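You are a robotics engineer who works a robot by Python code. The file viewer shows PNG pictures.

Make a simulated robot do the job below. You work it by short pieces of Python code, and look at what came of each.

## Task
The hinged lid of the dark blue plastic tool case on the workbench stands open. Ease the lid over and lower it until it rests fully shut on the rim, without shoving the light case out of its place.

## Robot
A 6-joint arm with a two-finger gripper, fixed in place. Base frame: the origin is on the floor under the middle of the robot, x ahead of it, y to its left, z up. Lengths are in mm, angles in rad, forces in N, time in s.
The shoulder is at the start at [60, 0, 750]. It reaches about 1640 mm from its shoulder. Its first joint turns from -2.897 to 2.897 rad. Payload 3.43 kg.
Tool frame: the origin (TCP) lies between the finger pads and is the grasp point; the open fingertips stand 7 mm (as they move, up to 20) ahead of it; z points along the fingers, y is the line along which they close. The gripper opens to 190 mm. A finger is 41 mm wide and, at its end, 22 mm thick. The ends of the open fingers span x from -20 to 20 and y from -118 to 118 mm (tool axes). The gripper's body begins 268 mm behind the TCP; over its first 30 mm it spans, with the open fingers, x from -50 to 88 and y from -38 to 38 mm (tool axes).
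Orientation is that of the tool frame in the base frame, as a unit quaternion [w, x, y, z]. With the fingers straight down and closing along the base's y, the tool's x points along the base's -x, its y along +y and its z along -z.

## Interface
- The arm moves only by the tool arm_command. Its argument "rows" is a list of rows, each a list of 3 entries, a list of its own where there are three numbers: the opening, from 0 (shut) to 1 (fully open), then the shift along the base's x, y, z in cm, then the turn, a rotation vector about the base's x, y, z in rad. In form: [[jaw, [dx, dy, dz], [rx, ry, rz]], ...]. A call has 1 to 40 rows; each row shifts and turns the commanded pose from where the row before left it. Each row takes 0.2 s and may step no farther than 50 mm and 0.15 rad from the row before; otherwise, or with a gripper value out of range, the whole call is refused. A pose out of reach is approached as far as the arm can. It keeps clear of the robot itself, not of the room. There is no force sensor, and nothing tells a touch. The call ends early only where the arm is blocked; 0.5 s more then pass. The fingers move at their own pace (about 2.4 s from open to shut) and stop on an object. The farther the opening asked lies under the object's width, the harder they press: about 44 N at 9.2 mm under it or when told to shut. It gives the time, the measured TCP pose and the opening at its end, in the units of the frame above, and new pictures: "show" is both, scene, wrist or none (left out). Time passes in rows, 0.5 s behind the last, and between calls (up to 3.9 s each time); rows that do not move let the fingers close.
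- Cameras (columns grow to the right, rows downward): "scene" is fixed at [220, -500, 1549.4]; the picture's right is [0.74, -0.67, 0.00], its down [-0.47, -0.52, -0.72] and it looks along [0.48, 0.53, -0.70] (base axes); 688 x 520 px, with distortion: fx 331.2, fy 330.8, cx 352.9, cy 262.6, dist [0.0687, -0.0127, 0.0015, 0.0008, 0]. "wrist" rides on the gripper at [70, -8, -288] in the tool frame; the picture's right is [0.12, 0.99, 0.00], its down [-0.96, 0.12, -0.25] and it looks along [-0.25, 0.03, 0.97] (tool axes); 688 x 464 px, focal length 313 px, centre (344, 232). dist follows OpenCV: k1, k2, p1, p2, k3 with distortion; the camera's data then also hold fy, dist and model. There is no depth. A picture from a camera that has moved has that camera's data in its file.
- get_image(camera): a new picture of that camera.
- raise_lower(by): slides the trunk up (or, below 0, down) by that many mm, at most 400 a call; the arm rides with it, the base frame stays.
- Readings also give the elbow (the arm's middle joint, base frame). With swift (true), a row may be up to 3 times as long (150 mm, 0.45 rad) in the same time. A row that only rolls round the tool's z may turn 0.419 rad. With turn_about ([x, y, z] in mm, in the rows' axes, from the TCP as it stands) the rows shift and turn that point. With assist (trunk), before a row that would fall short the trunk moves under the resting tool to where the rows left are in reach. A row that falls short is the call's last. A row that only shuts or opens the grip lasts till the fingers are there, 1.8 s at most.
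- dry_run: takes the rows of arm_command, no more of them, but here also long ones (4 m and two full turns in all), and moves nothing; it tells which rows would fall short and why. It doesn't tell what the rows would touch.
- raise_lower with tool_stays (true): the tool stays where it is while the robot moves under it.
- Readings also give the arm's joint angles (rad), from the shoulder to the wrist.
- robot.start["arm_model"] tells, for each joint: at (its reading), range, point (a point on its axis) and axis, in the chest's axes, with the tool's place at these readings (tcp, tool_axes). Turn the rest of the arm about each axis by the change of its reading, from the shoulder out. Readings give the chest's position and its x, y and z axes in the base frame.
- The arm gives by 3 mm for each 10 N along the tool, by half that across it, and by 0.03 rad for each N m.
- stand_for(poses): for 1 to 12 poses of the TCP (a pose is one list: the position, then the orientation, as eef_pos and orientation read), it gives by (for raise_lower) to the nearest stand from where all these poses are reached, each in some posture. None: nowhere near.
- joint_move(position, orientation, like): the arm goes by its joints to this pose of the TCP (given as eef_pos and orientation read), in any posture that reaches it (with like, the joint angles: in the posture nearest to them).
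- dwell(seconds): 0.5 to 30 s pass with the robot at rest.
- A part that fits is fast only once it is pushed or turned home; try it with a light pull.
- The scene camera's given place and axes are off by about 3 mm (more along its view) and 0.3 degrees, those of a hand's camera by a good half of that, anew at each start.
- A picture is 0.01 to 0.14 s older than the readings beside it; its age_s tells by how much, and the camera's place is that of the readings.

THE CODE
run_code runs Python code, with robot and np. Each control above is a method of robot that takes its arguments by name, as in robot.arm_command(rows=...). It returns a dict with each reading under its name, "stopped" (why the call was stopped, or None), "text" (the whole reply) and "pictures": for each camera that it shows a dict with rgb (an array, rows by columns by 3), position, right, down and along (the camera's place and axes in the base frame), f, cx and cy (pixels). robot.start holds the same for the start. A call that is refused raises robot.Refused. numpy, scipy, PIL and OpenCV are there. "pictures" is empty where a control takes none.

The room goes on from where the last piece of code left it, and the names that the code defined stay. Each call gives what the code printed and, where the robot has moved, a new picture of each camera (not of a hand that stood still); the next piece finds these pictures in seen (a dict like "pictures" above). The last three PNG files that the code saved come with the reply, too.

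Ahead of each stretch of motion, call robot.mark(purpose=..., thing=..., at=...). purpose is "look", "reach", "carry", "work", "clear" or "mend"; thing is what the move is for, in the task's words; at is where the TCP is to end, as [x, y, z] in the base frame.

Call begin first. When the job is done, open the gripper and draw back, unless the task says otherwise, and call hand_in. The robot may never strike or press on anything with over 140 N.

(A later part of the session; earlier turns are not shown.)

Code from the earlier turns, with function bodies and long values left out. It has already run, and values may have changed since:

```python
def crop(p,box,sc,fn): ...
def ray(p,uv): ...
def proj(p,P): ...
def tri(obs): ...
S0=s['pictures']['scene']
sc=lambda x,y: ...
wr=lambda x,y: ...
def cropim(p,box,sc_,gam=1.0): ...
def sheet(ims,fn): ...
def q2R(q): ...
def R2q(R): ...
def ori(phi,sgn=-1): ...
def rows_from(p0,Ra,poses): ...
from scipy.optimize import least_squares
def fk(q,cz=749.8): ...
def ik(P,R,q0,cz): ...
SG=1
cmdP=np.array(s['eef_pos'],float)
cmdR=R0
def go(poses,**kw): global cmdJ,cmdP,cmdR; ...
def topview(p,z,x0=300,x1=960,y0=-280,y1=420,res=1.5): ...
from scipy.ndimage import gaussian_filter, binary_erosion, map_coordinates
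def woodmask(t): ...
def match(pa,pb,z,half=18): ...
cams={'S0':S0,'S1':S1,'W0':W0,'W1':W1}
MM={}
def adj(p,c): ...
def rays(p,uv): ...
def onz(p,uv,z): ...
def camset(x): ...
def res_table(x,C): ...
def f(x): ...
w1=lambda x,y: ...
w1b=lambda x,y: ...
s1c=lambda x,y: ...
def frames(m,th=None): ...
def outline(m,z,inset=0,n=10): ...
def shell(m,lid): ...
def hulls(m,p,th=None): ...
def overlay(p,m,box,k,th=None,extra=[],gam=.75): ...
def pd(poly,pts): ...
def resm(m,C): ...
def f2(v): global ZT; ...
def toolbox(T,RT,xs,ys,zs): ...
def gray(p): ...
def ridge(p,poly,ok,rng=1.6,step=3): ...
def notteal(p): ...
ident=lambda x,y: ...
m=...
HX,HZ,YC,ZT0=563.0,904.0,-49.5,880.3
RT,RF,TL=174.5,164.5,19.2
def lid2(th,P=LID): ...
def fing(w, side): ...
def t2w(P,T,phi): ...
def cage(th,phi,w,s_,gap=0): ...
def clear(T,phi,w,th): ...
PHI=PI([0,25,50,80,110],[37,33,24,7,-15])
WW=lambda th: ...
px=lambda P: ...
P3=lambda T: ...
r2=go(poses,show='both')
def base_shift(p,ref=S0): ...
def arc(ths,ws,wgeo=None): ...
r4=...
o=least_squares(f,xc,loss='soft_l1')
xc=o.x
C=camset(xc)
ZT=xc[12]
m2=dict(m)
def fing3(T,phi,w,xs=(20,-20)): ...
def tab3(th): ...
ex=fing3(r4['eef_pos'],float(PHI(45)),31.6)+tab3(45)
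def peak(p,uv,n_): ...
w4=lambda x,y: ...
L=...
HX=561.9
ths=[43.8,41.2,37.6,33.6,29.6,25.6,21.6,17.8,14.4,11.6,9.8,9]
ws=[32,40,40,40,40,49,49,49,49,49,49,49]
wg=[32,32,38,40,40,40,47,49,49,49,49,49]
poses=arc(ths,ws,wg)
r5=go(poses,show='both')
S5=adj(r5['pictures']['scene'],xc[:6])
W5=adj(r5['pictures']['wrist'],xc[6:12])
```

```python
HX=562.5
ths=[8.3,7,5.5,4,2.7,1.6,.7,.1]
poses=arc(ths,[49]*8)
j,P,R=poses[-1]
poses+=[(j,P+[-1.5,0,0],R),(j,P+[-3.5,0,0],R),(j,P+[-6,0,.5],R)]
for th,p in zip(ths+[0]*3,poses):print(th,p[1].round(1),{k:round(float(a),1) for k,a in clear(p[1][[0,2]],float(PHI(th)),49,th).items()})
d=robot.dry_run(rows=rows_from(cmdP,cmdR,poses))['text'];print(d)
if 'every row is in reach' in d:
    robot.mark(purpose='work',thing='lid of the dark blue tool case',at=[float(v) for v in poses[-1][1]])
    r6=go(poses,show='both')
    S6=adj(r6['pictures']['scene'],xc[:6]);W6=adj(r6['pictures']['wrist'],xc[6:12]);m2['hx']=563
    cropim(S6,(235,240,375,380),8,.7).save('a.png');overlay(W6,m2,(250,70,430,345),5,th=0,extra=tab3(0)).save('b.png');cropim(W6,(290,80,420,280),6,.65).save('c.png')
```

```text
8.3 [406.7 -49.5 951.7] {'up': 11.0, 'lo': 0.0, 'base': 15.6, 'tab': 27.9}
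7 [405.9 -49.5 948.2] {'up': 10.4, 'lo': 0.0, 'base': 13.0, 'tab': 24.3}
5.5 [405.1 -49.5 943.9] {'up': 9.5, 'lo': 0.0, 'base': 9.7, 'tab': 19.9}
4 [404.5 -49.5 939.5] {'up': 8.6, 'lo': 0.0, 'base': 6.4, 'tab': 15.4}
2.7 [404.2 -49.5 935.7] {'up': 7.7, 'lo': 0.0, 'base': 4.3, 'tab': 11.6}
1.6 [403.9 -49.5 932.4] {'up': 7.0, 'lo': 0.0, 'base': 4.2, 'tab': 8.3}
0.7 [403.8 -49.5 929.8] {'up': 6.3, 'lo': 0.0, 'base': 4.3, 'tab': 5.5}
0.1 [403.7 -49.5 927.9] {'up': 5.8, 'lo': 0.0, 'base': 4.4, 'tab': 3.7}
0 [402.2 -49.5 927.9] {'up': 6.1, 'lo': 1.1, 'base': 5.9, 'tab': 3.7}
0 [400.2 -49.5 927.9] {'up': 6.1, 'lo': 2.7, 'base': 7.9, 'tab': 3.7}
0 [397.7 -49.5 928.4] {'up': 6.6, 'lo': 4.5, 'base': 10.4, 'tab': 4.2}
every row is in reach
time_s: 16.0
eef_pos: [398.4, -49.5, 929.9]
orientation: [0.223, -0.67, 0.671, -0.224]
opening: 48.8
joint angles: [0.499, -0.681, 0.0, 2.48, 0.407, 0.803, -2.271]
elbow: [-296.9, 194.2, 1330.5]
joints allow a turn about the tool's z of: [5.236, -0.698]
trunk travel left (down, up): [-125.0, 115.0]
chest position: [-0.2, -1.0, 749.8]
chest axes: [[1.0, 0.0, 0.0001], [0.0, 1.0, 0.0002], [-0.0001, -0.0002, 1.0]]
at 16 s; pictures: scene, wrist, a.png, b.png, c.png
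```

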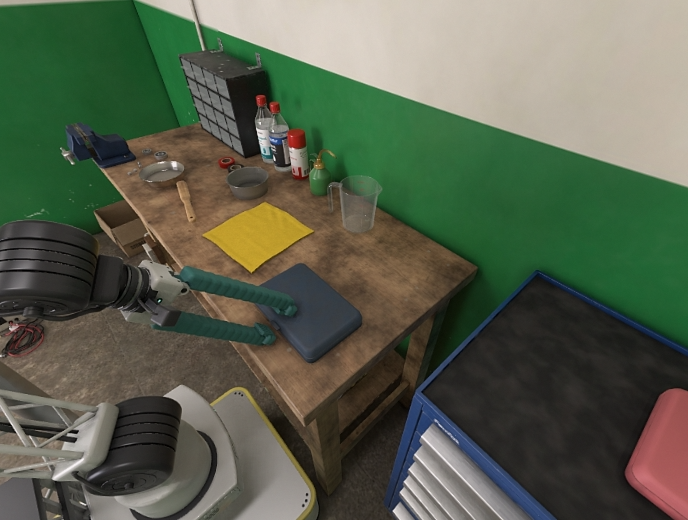

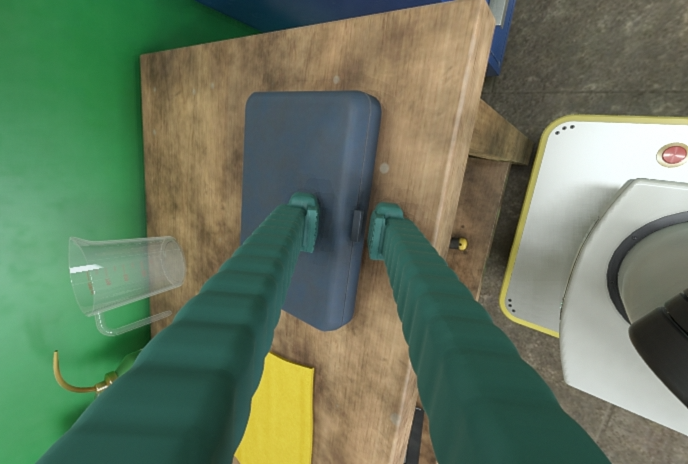

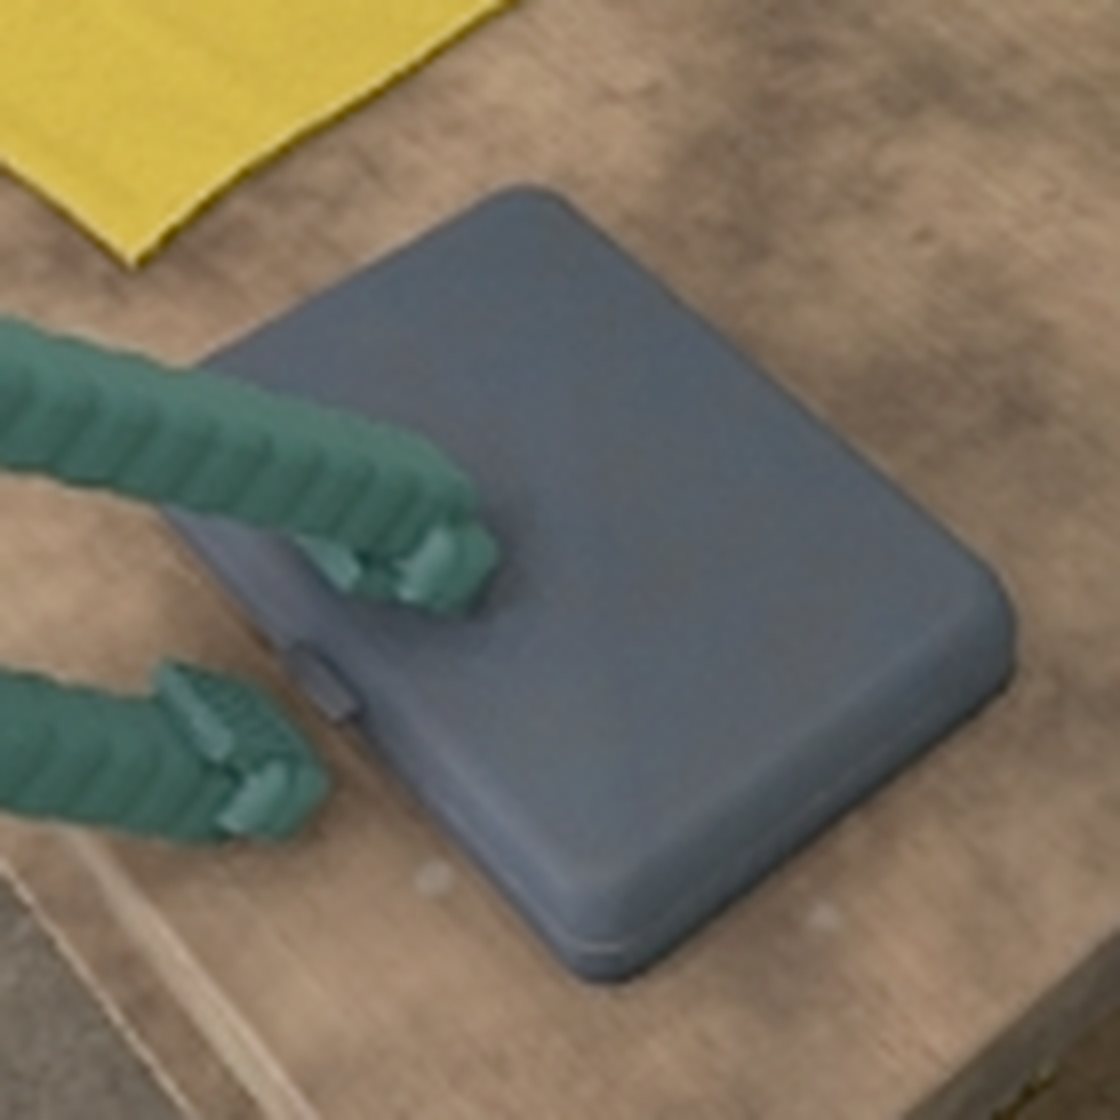

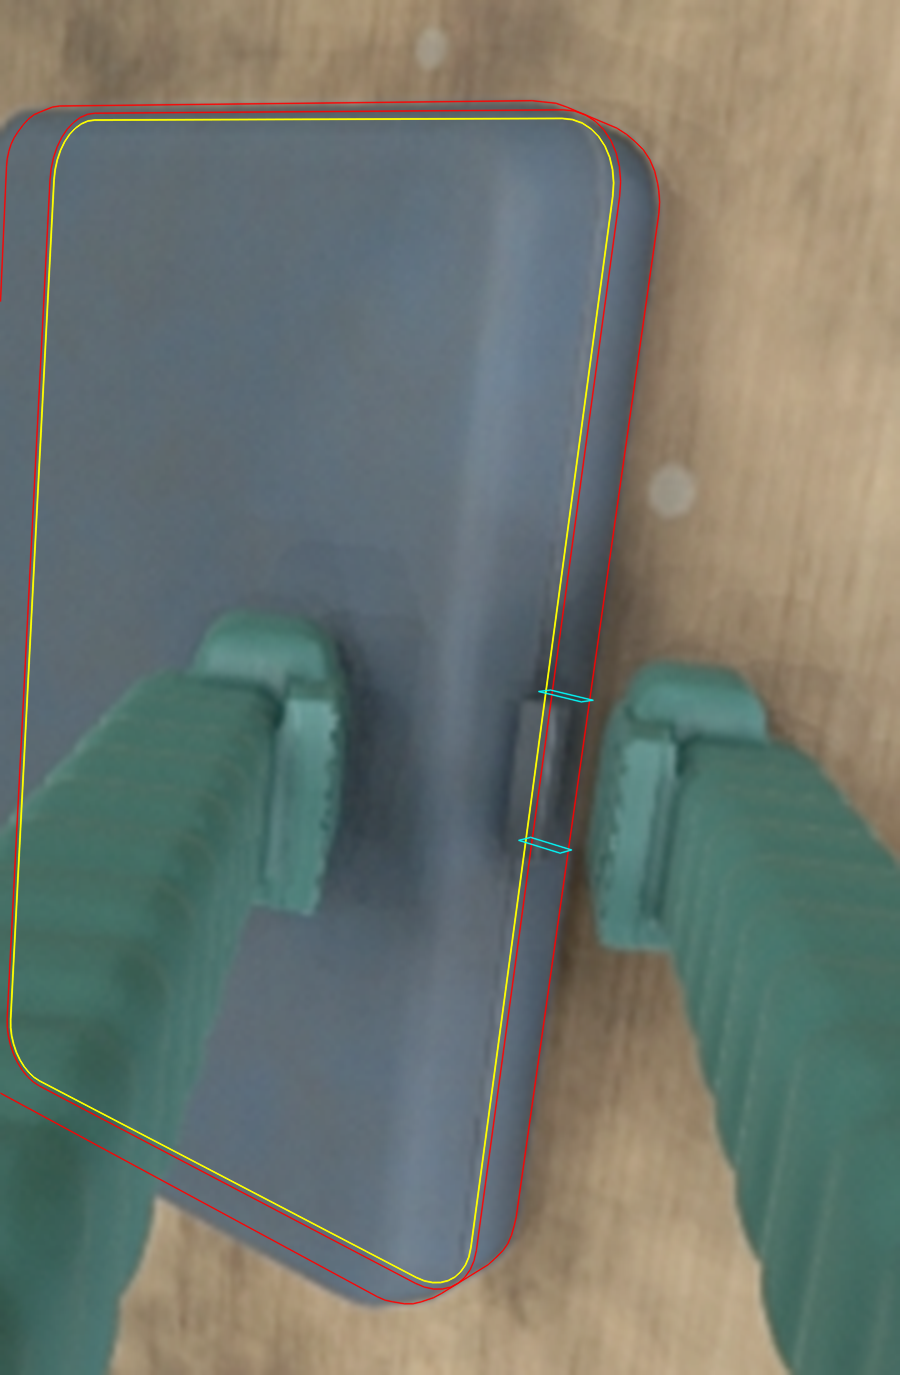

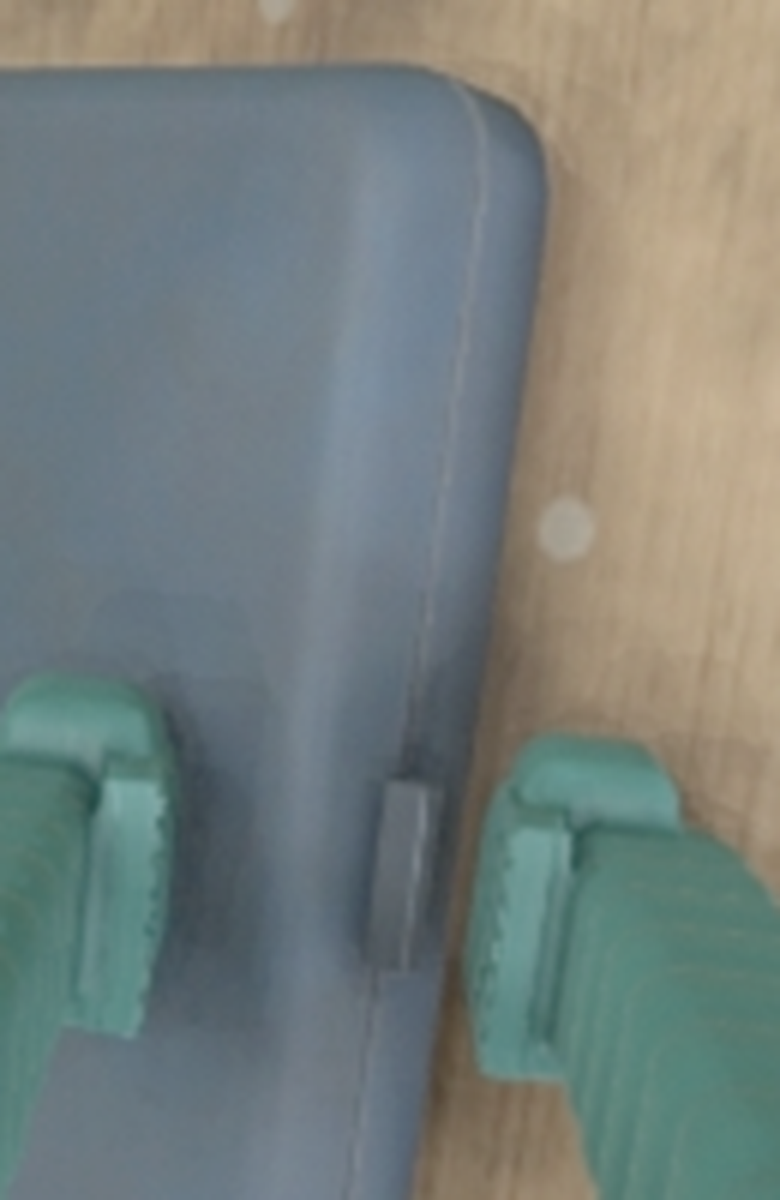

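```python
P0=cmdP.copy();ph0=float(PHI(.1))
plan=[(49,-3,4,0),(49,-9,13,0),(56,-15,28,-1),(72,-18,48,-3),(92,-16,72,-6),(114,-10,97,-9.5),(136,-2,120,-13),(158,5,139,-16),(178,10,152,-18),(190,12,158,-19)]
poses=[(w/190,P0+[dx,0,dz],ori(ph0+dp,SG)) for w,dx,dz,dp in plan]
for (w,dx,dz,dp),p in zip(plan,poses):print({k:round(float(a),1) for k,a in clear(p[1][[0,2]],ph0+dp,w,0).items()})
d=robot.dry_run(rows=rows_from(cmdP,cmdR,poses))['text'];print(d)
if 'every row is in reach' in d:
    robot.mark(purpose='clear',thing='dark blue tool case',at=[float(v) for v in poses[-1][1]])
    r7=go(poses,show='both')
    S7=r7['pictures']['scene']
    sheet([overlay(adj(S0,xc[:6]),m2,(240,250,370,370),5,th=0),overlay(adj(S7,xc[:6]),m2,(240,250,370,370),5,th=0)],'a.png')
    cropim(r7['pictures']['wrist'],(240,90,460,320),5,.7).save('b.png')
```

```text
{'up': 10.6, 'lo': 4.7, 'base': 13.4, 'tab': 8.2}
{'up': 19.6, 'lo': 9.5, 'base': 20.6, 'tab': 17.2}
{'up': 36.4, 'lo': 23.9, 'base': 35.4, 'tab': 31.0}
{'up': 60.4, 'lo': 43.3, 'base': 54.5, 'tab': 48.5}
{'up': 88.7, 'lo': 65.2, 'base': 76.0, 'tab': 71.1}
{'up': 117.5, 'lo': 88.3, 'base': 98.9, 'tab': 96.6}
{'up': 143.5, 'lo': 109.9, 'base': 121.5, 'tab': 122.2}
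{'up': 165.4, 'lo': 130.6, 'base': 142.8, 'tab': 144.9}
{'up': 181.7, 'lo': 147.1, 'base': 159.3, 'tab': 161.6}
{'up': 189.9, 'lo': 156.2, 'base': 168.4, 'tab': 169.9}
would fall short: row 2, 3 (row 2: the arm would meet the robot's body; short by 11.0 mm and 0.0 rad; another posture of the arm reaches the last pose; with assist the robot looks for a place from which the rows are in reach)
at 16 s; pictures: scene, wrist
```

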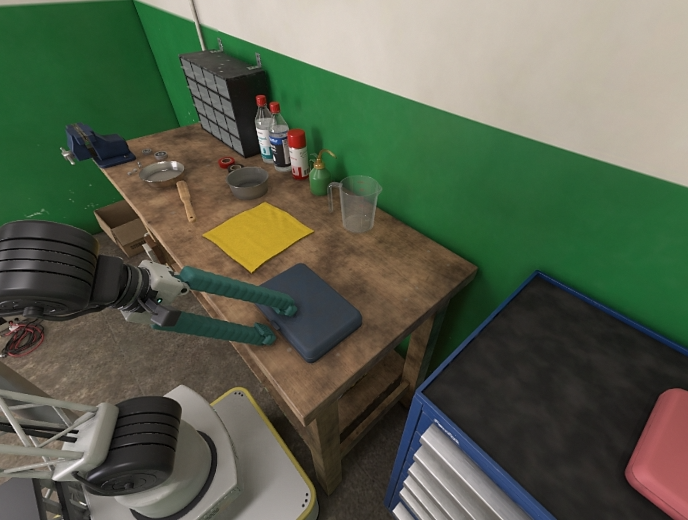

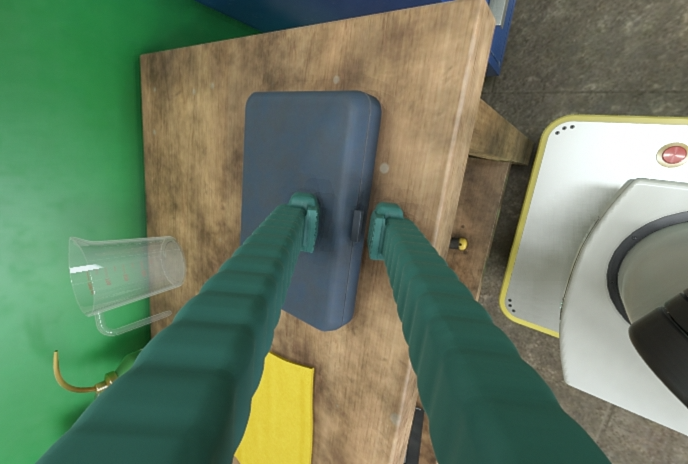

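```python
plan=[(49,-2.5,4,-.8),(49,-7,13,-2.4),(56,-11,28,-4.6),(72,-12,48,-7),(92,-9,72,-10),(114,-3,97,-13),(136,4,120,-16),(158,10,139,-18.5),(178,14,152,-20.2),(190,16,158,-21)]
poses=[(w/190,P0+[dx,0,dz],ori(ph0+dp,SG)) for w,dx,dz,dp in plan]
cl=[clear(p[1][[0,2]],ph0+dp,w,0) for (w,dx,dz,dp),p in zip(plan,poses)];print([{k:round(float(a),1) for k,a in c.items()} for c in cl[:4]])
d=robot.dry_run(rows=rows_from(cmdP,cmdR,poses))['text'];print(d)
if 'every row is in reach' in d and min(min(c.values()) for c in cl)>4:
    robot.mark(purpose='clear',thing='dark blue tool case',at=[float(v) for v in poses[-1][1]])
    r7=go(poses,show='both')
    S7=r7['pictures']['scene']
    sheet([overlay(adj(S0,xc[:6]),m2,(240,250,370,370),5,th=0),overlay(adj(S7,xc[:6]),m2,(240,250,370,370),5,th=0)],'a.png')
    cropim(r7['pictures']['wrist'],(240,90,460,320),5,.7).save('b.png')
```

```text
[{'up': 10.1, 'lo': 4.6, 'base': 13.3, 'tab': 8.6}, {'up': 18.2, 'lo': 8.8, 'base': 20.1, 'tab': 18.5}, {'up': 34.2, 'lo': 23.0, 'base': 34.3, 'tab': 33.2}, {'up': 57.5, 'lo': 42.2, 'base': 53.1, 'tab': 51.7}]
every row is in reach
time_s: 18.5
eef_pos: [413.7, -49.1, 1086.1]
orientation: [-0.098, 0.701, -0.699, 0.099]
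opening: 190.2
joint angles: [0.204, -0.45, 0.0, 1.962, 0.058, 1.356, -1.782]
elbow: [-199.4, 53.1, 1406.8]
joints allow a turn about the tool's z of: [4.712, -1.222]
trunk travel left (down, up): [-125.0, 115.0]
chest position: [-0.1, -0.9, 749.8]
chest axes: [[1.0, 0.0, 0.0], [0.0, 1.0, -0.0001], [0.0, 0.0001, 1.0]]
at 18 s; pictures: scene, wrist, a.png, b.png
```

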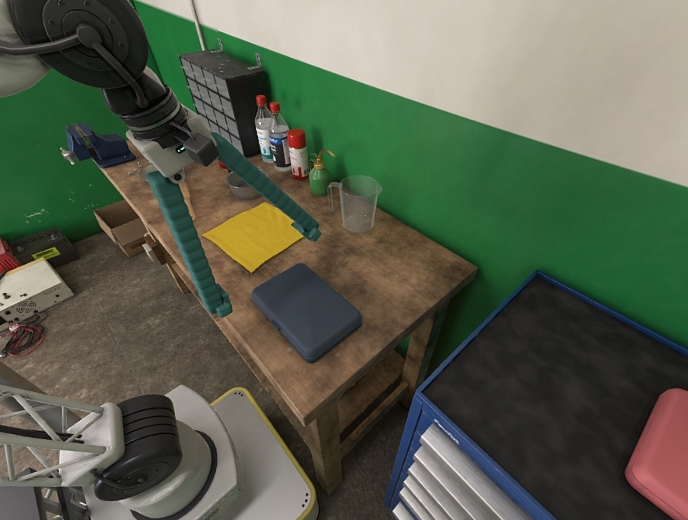

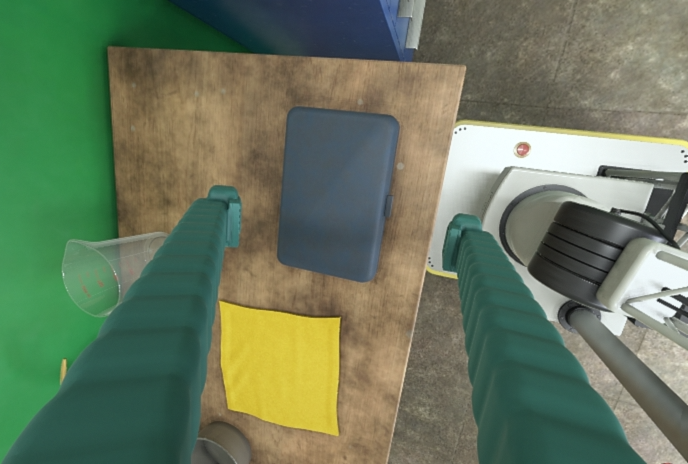

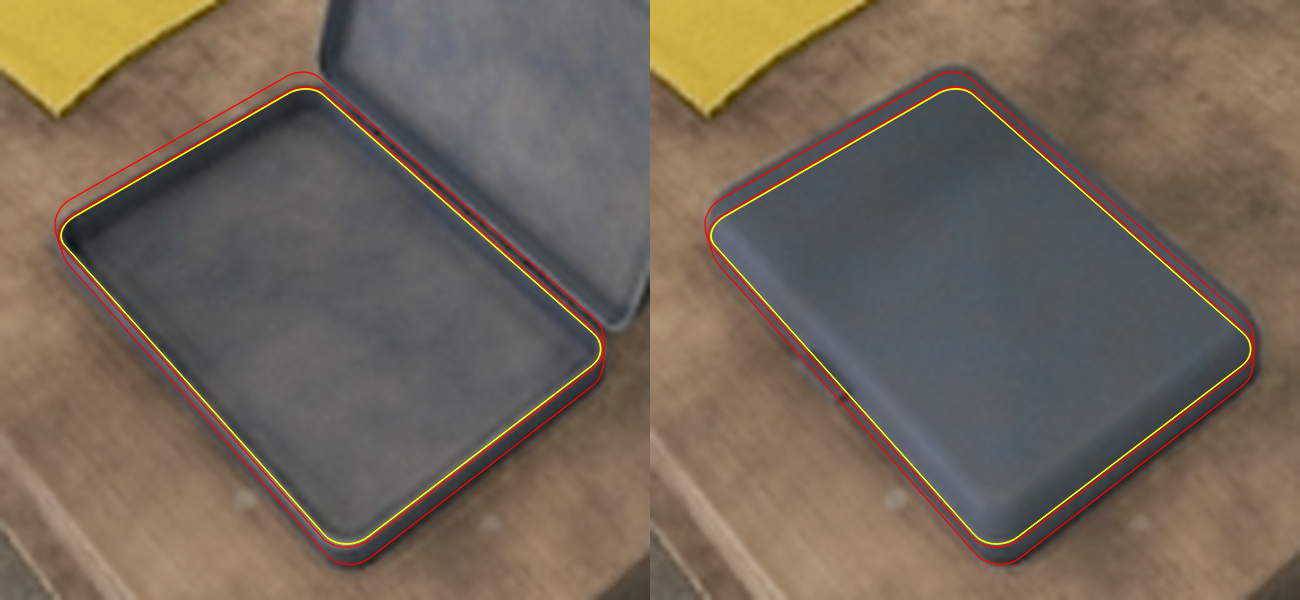

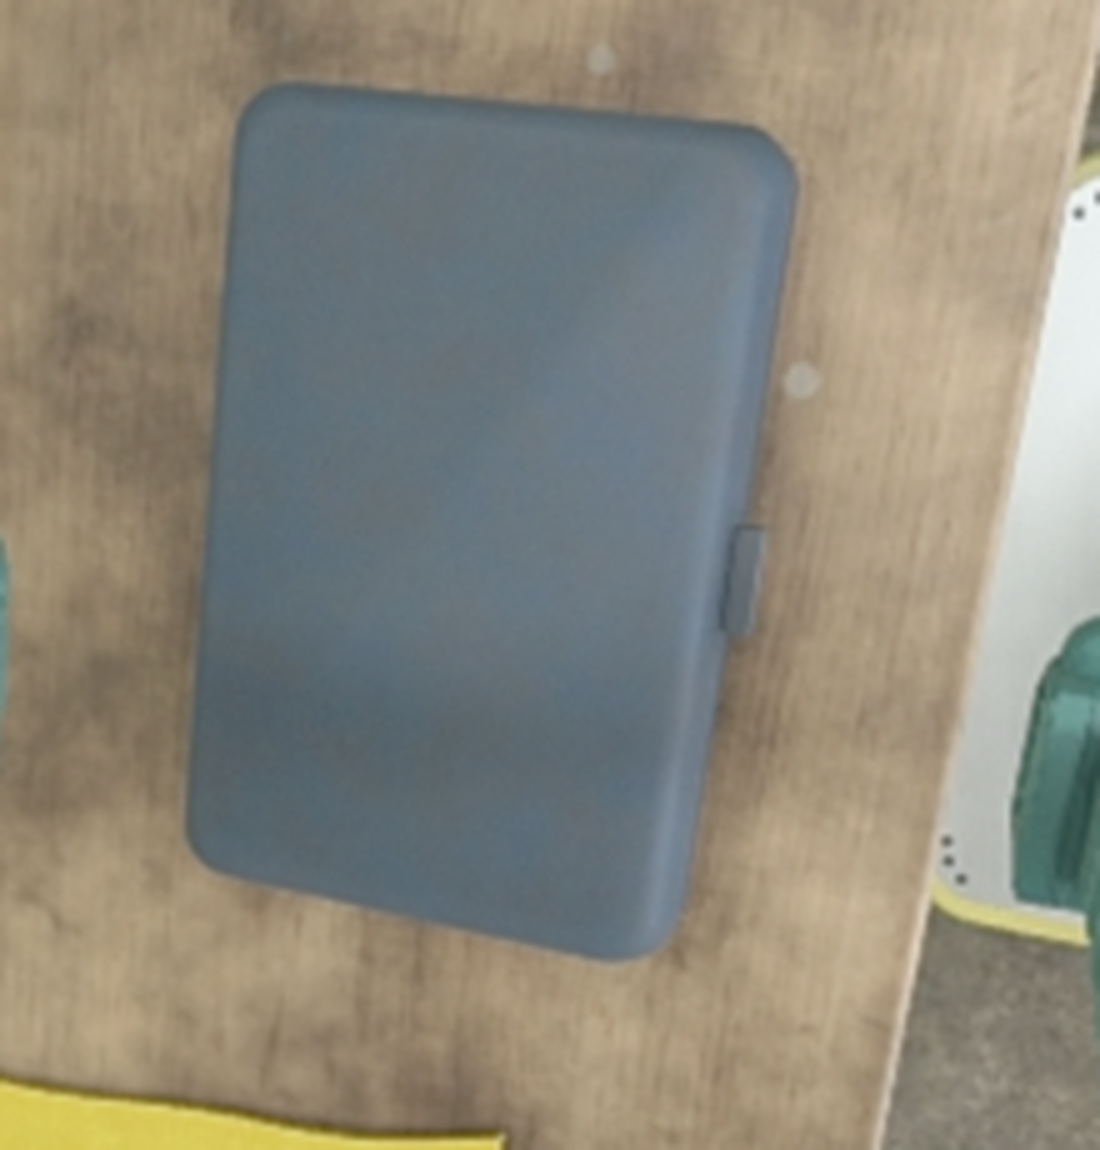

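```python
Cs=C['S0']
def edge(p,P,dirv):
    a=np.asarray(p['rgb']).astype(float);g=(a[...,0]-a[...,2])/(a.sum(2)+10);t=np.arange(-18,18,.1)
    dv=np.array(dirv,float);al=np.array([-dv[1],dv[0],0])
    pr=np.mean([map_coordinates(g,proj(Cs,np.array(P)+k*al+t[:,None]*dv)[:,::-1].T,order=1) for k in np.arange(-14,15,2)],0)
    mid=(pr[:40].mean()+pr[-40:].mean())/2;return t[np.abs(pr-mid).argmin()]
for nm,P,dv in(('front, right end',[398,-135,890],(1,0,0)),('front, left end',[398,35,890],(1,0,0)),('right side',[450,-173,890],(0,1,0))):
    print(nm,[round(edge(p,P,dv)-edge(S0,P,dv),1) for p in (r4['pictures']['scene'],r5['pictures']['scene'],S7)])
```

```text
front, right end [np.float64(0.0), np.float64(1.7), np.float64(3.7)]
front, left end [np.float64(0.2), np.float64(2.5), np.float64(4.1)]
right side [np.float64(0.4), np.float64(1.5), np.float64(1.5)]
at 18 s; pictures: none, as the robot has not moved
```

Request:
hand_in()

```text
Handed in.
```

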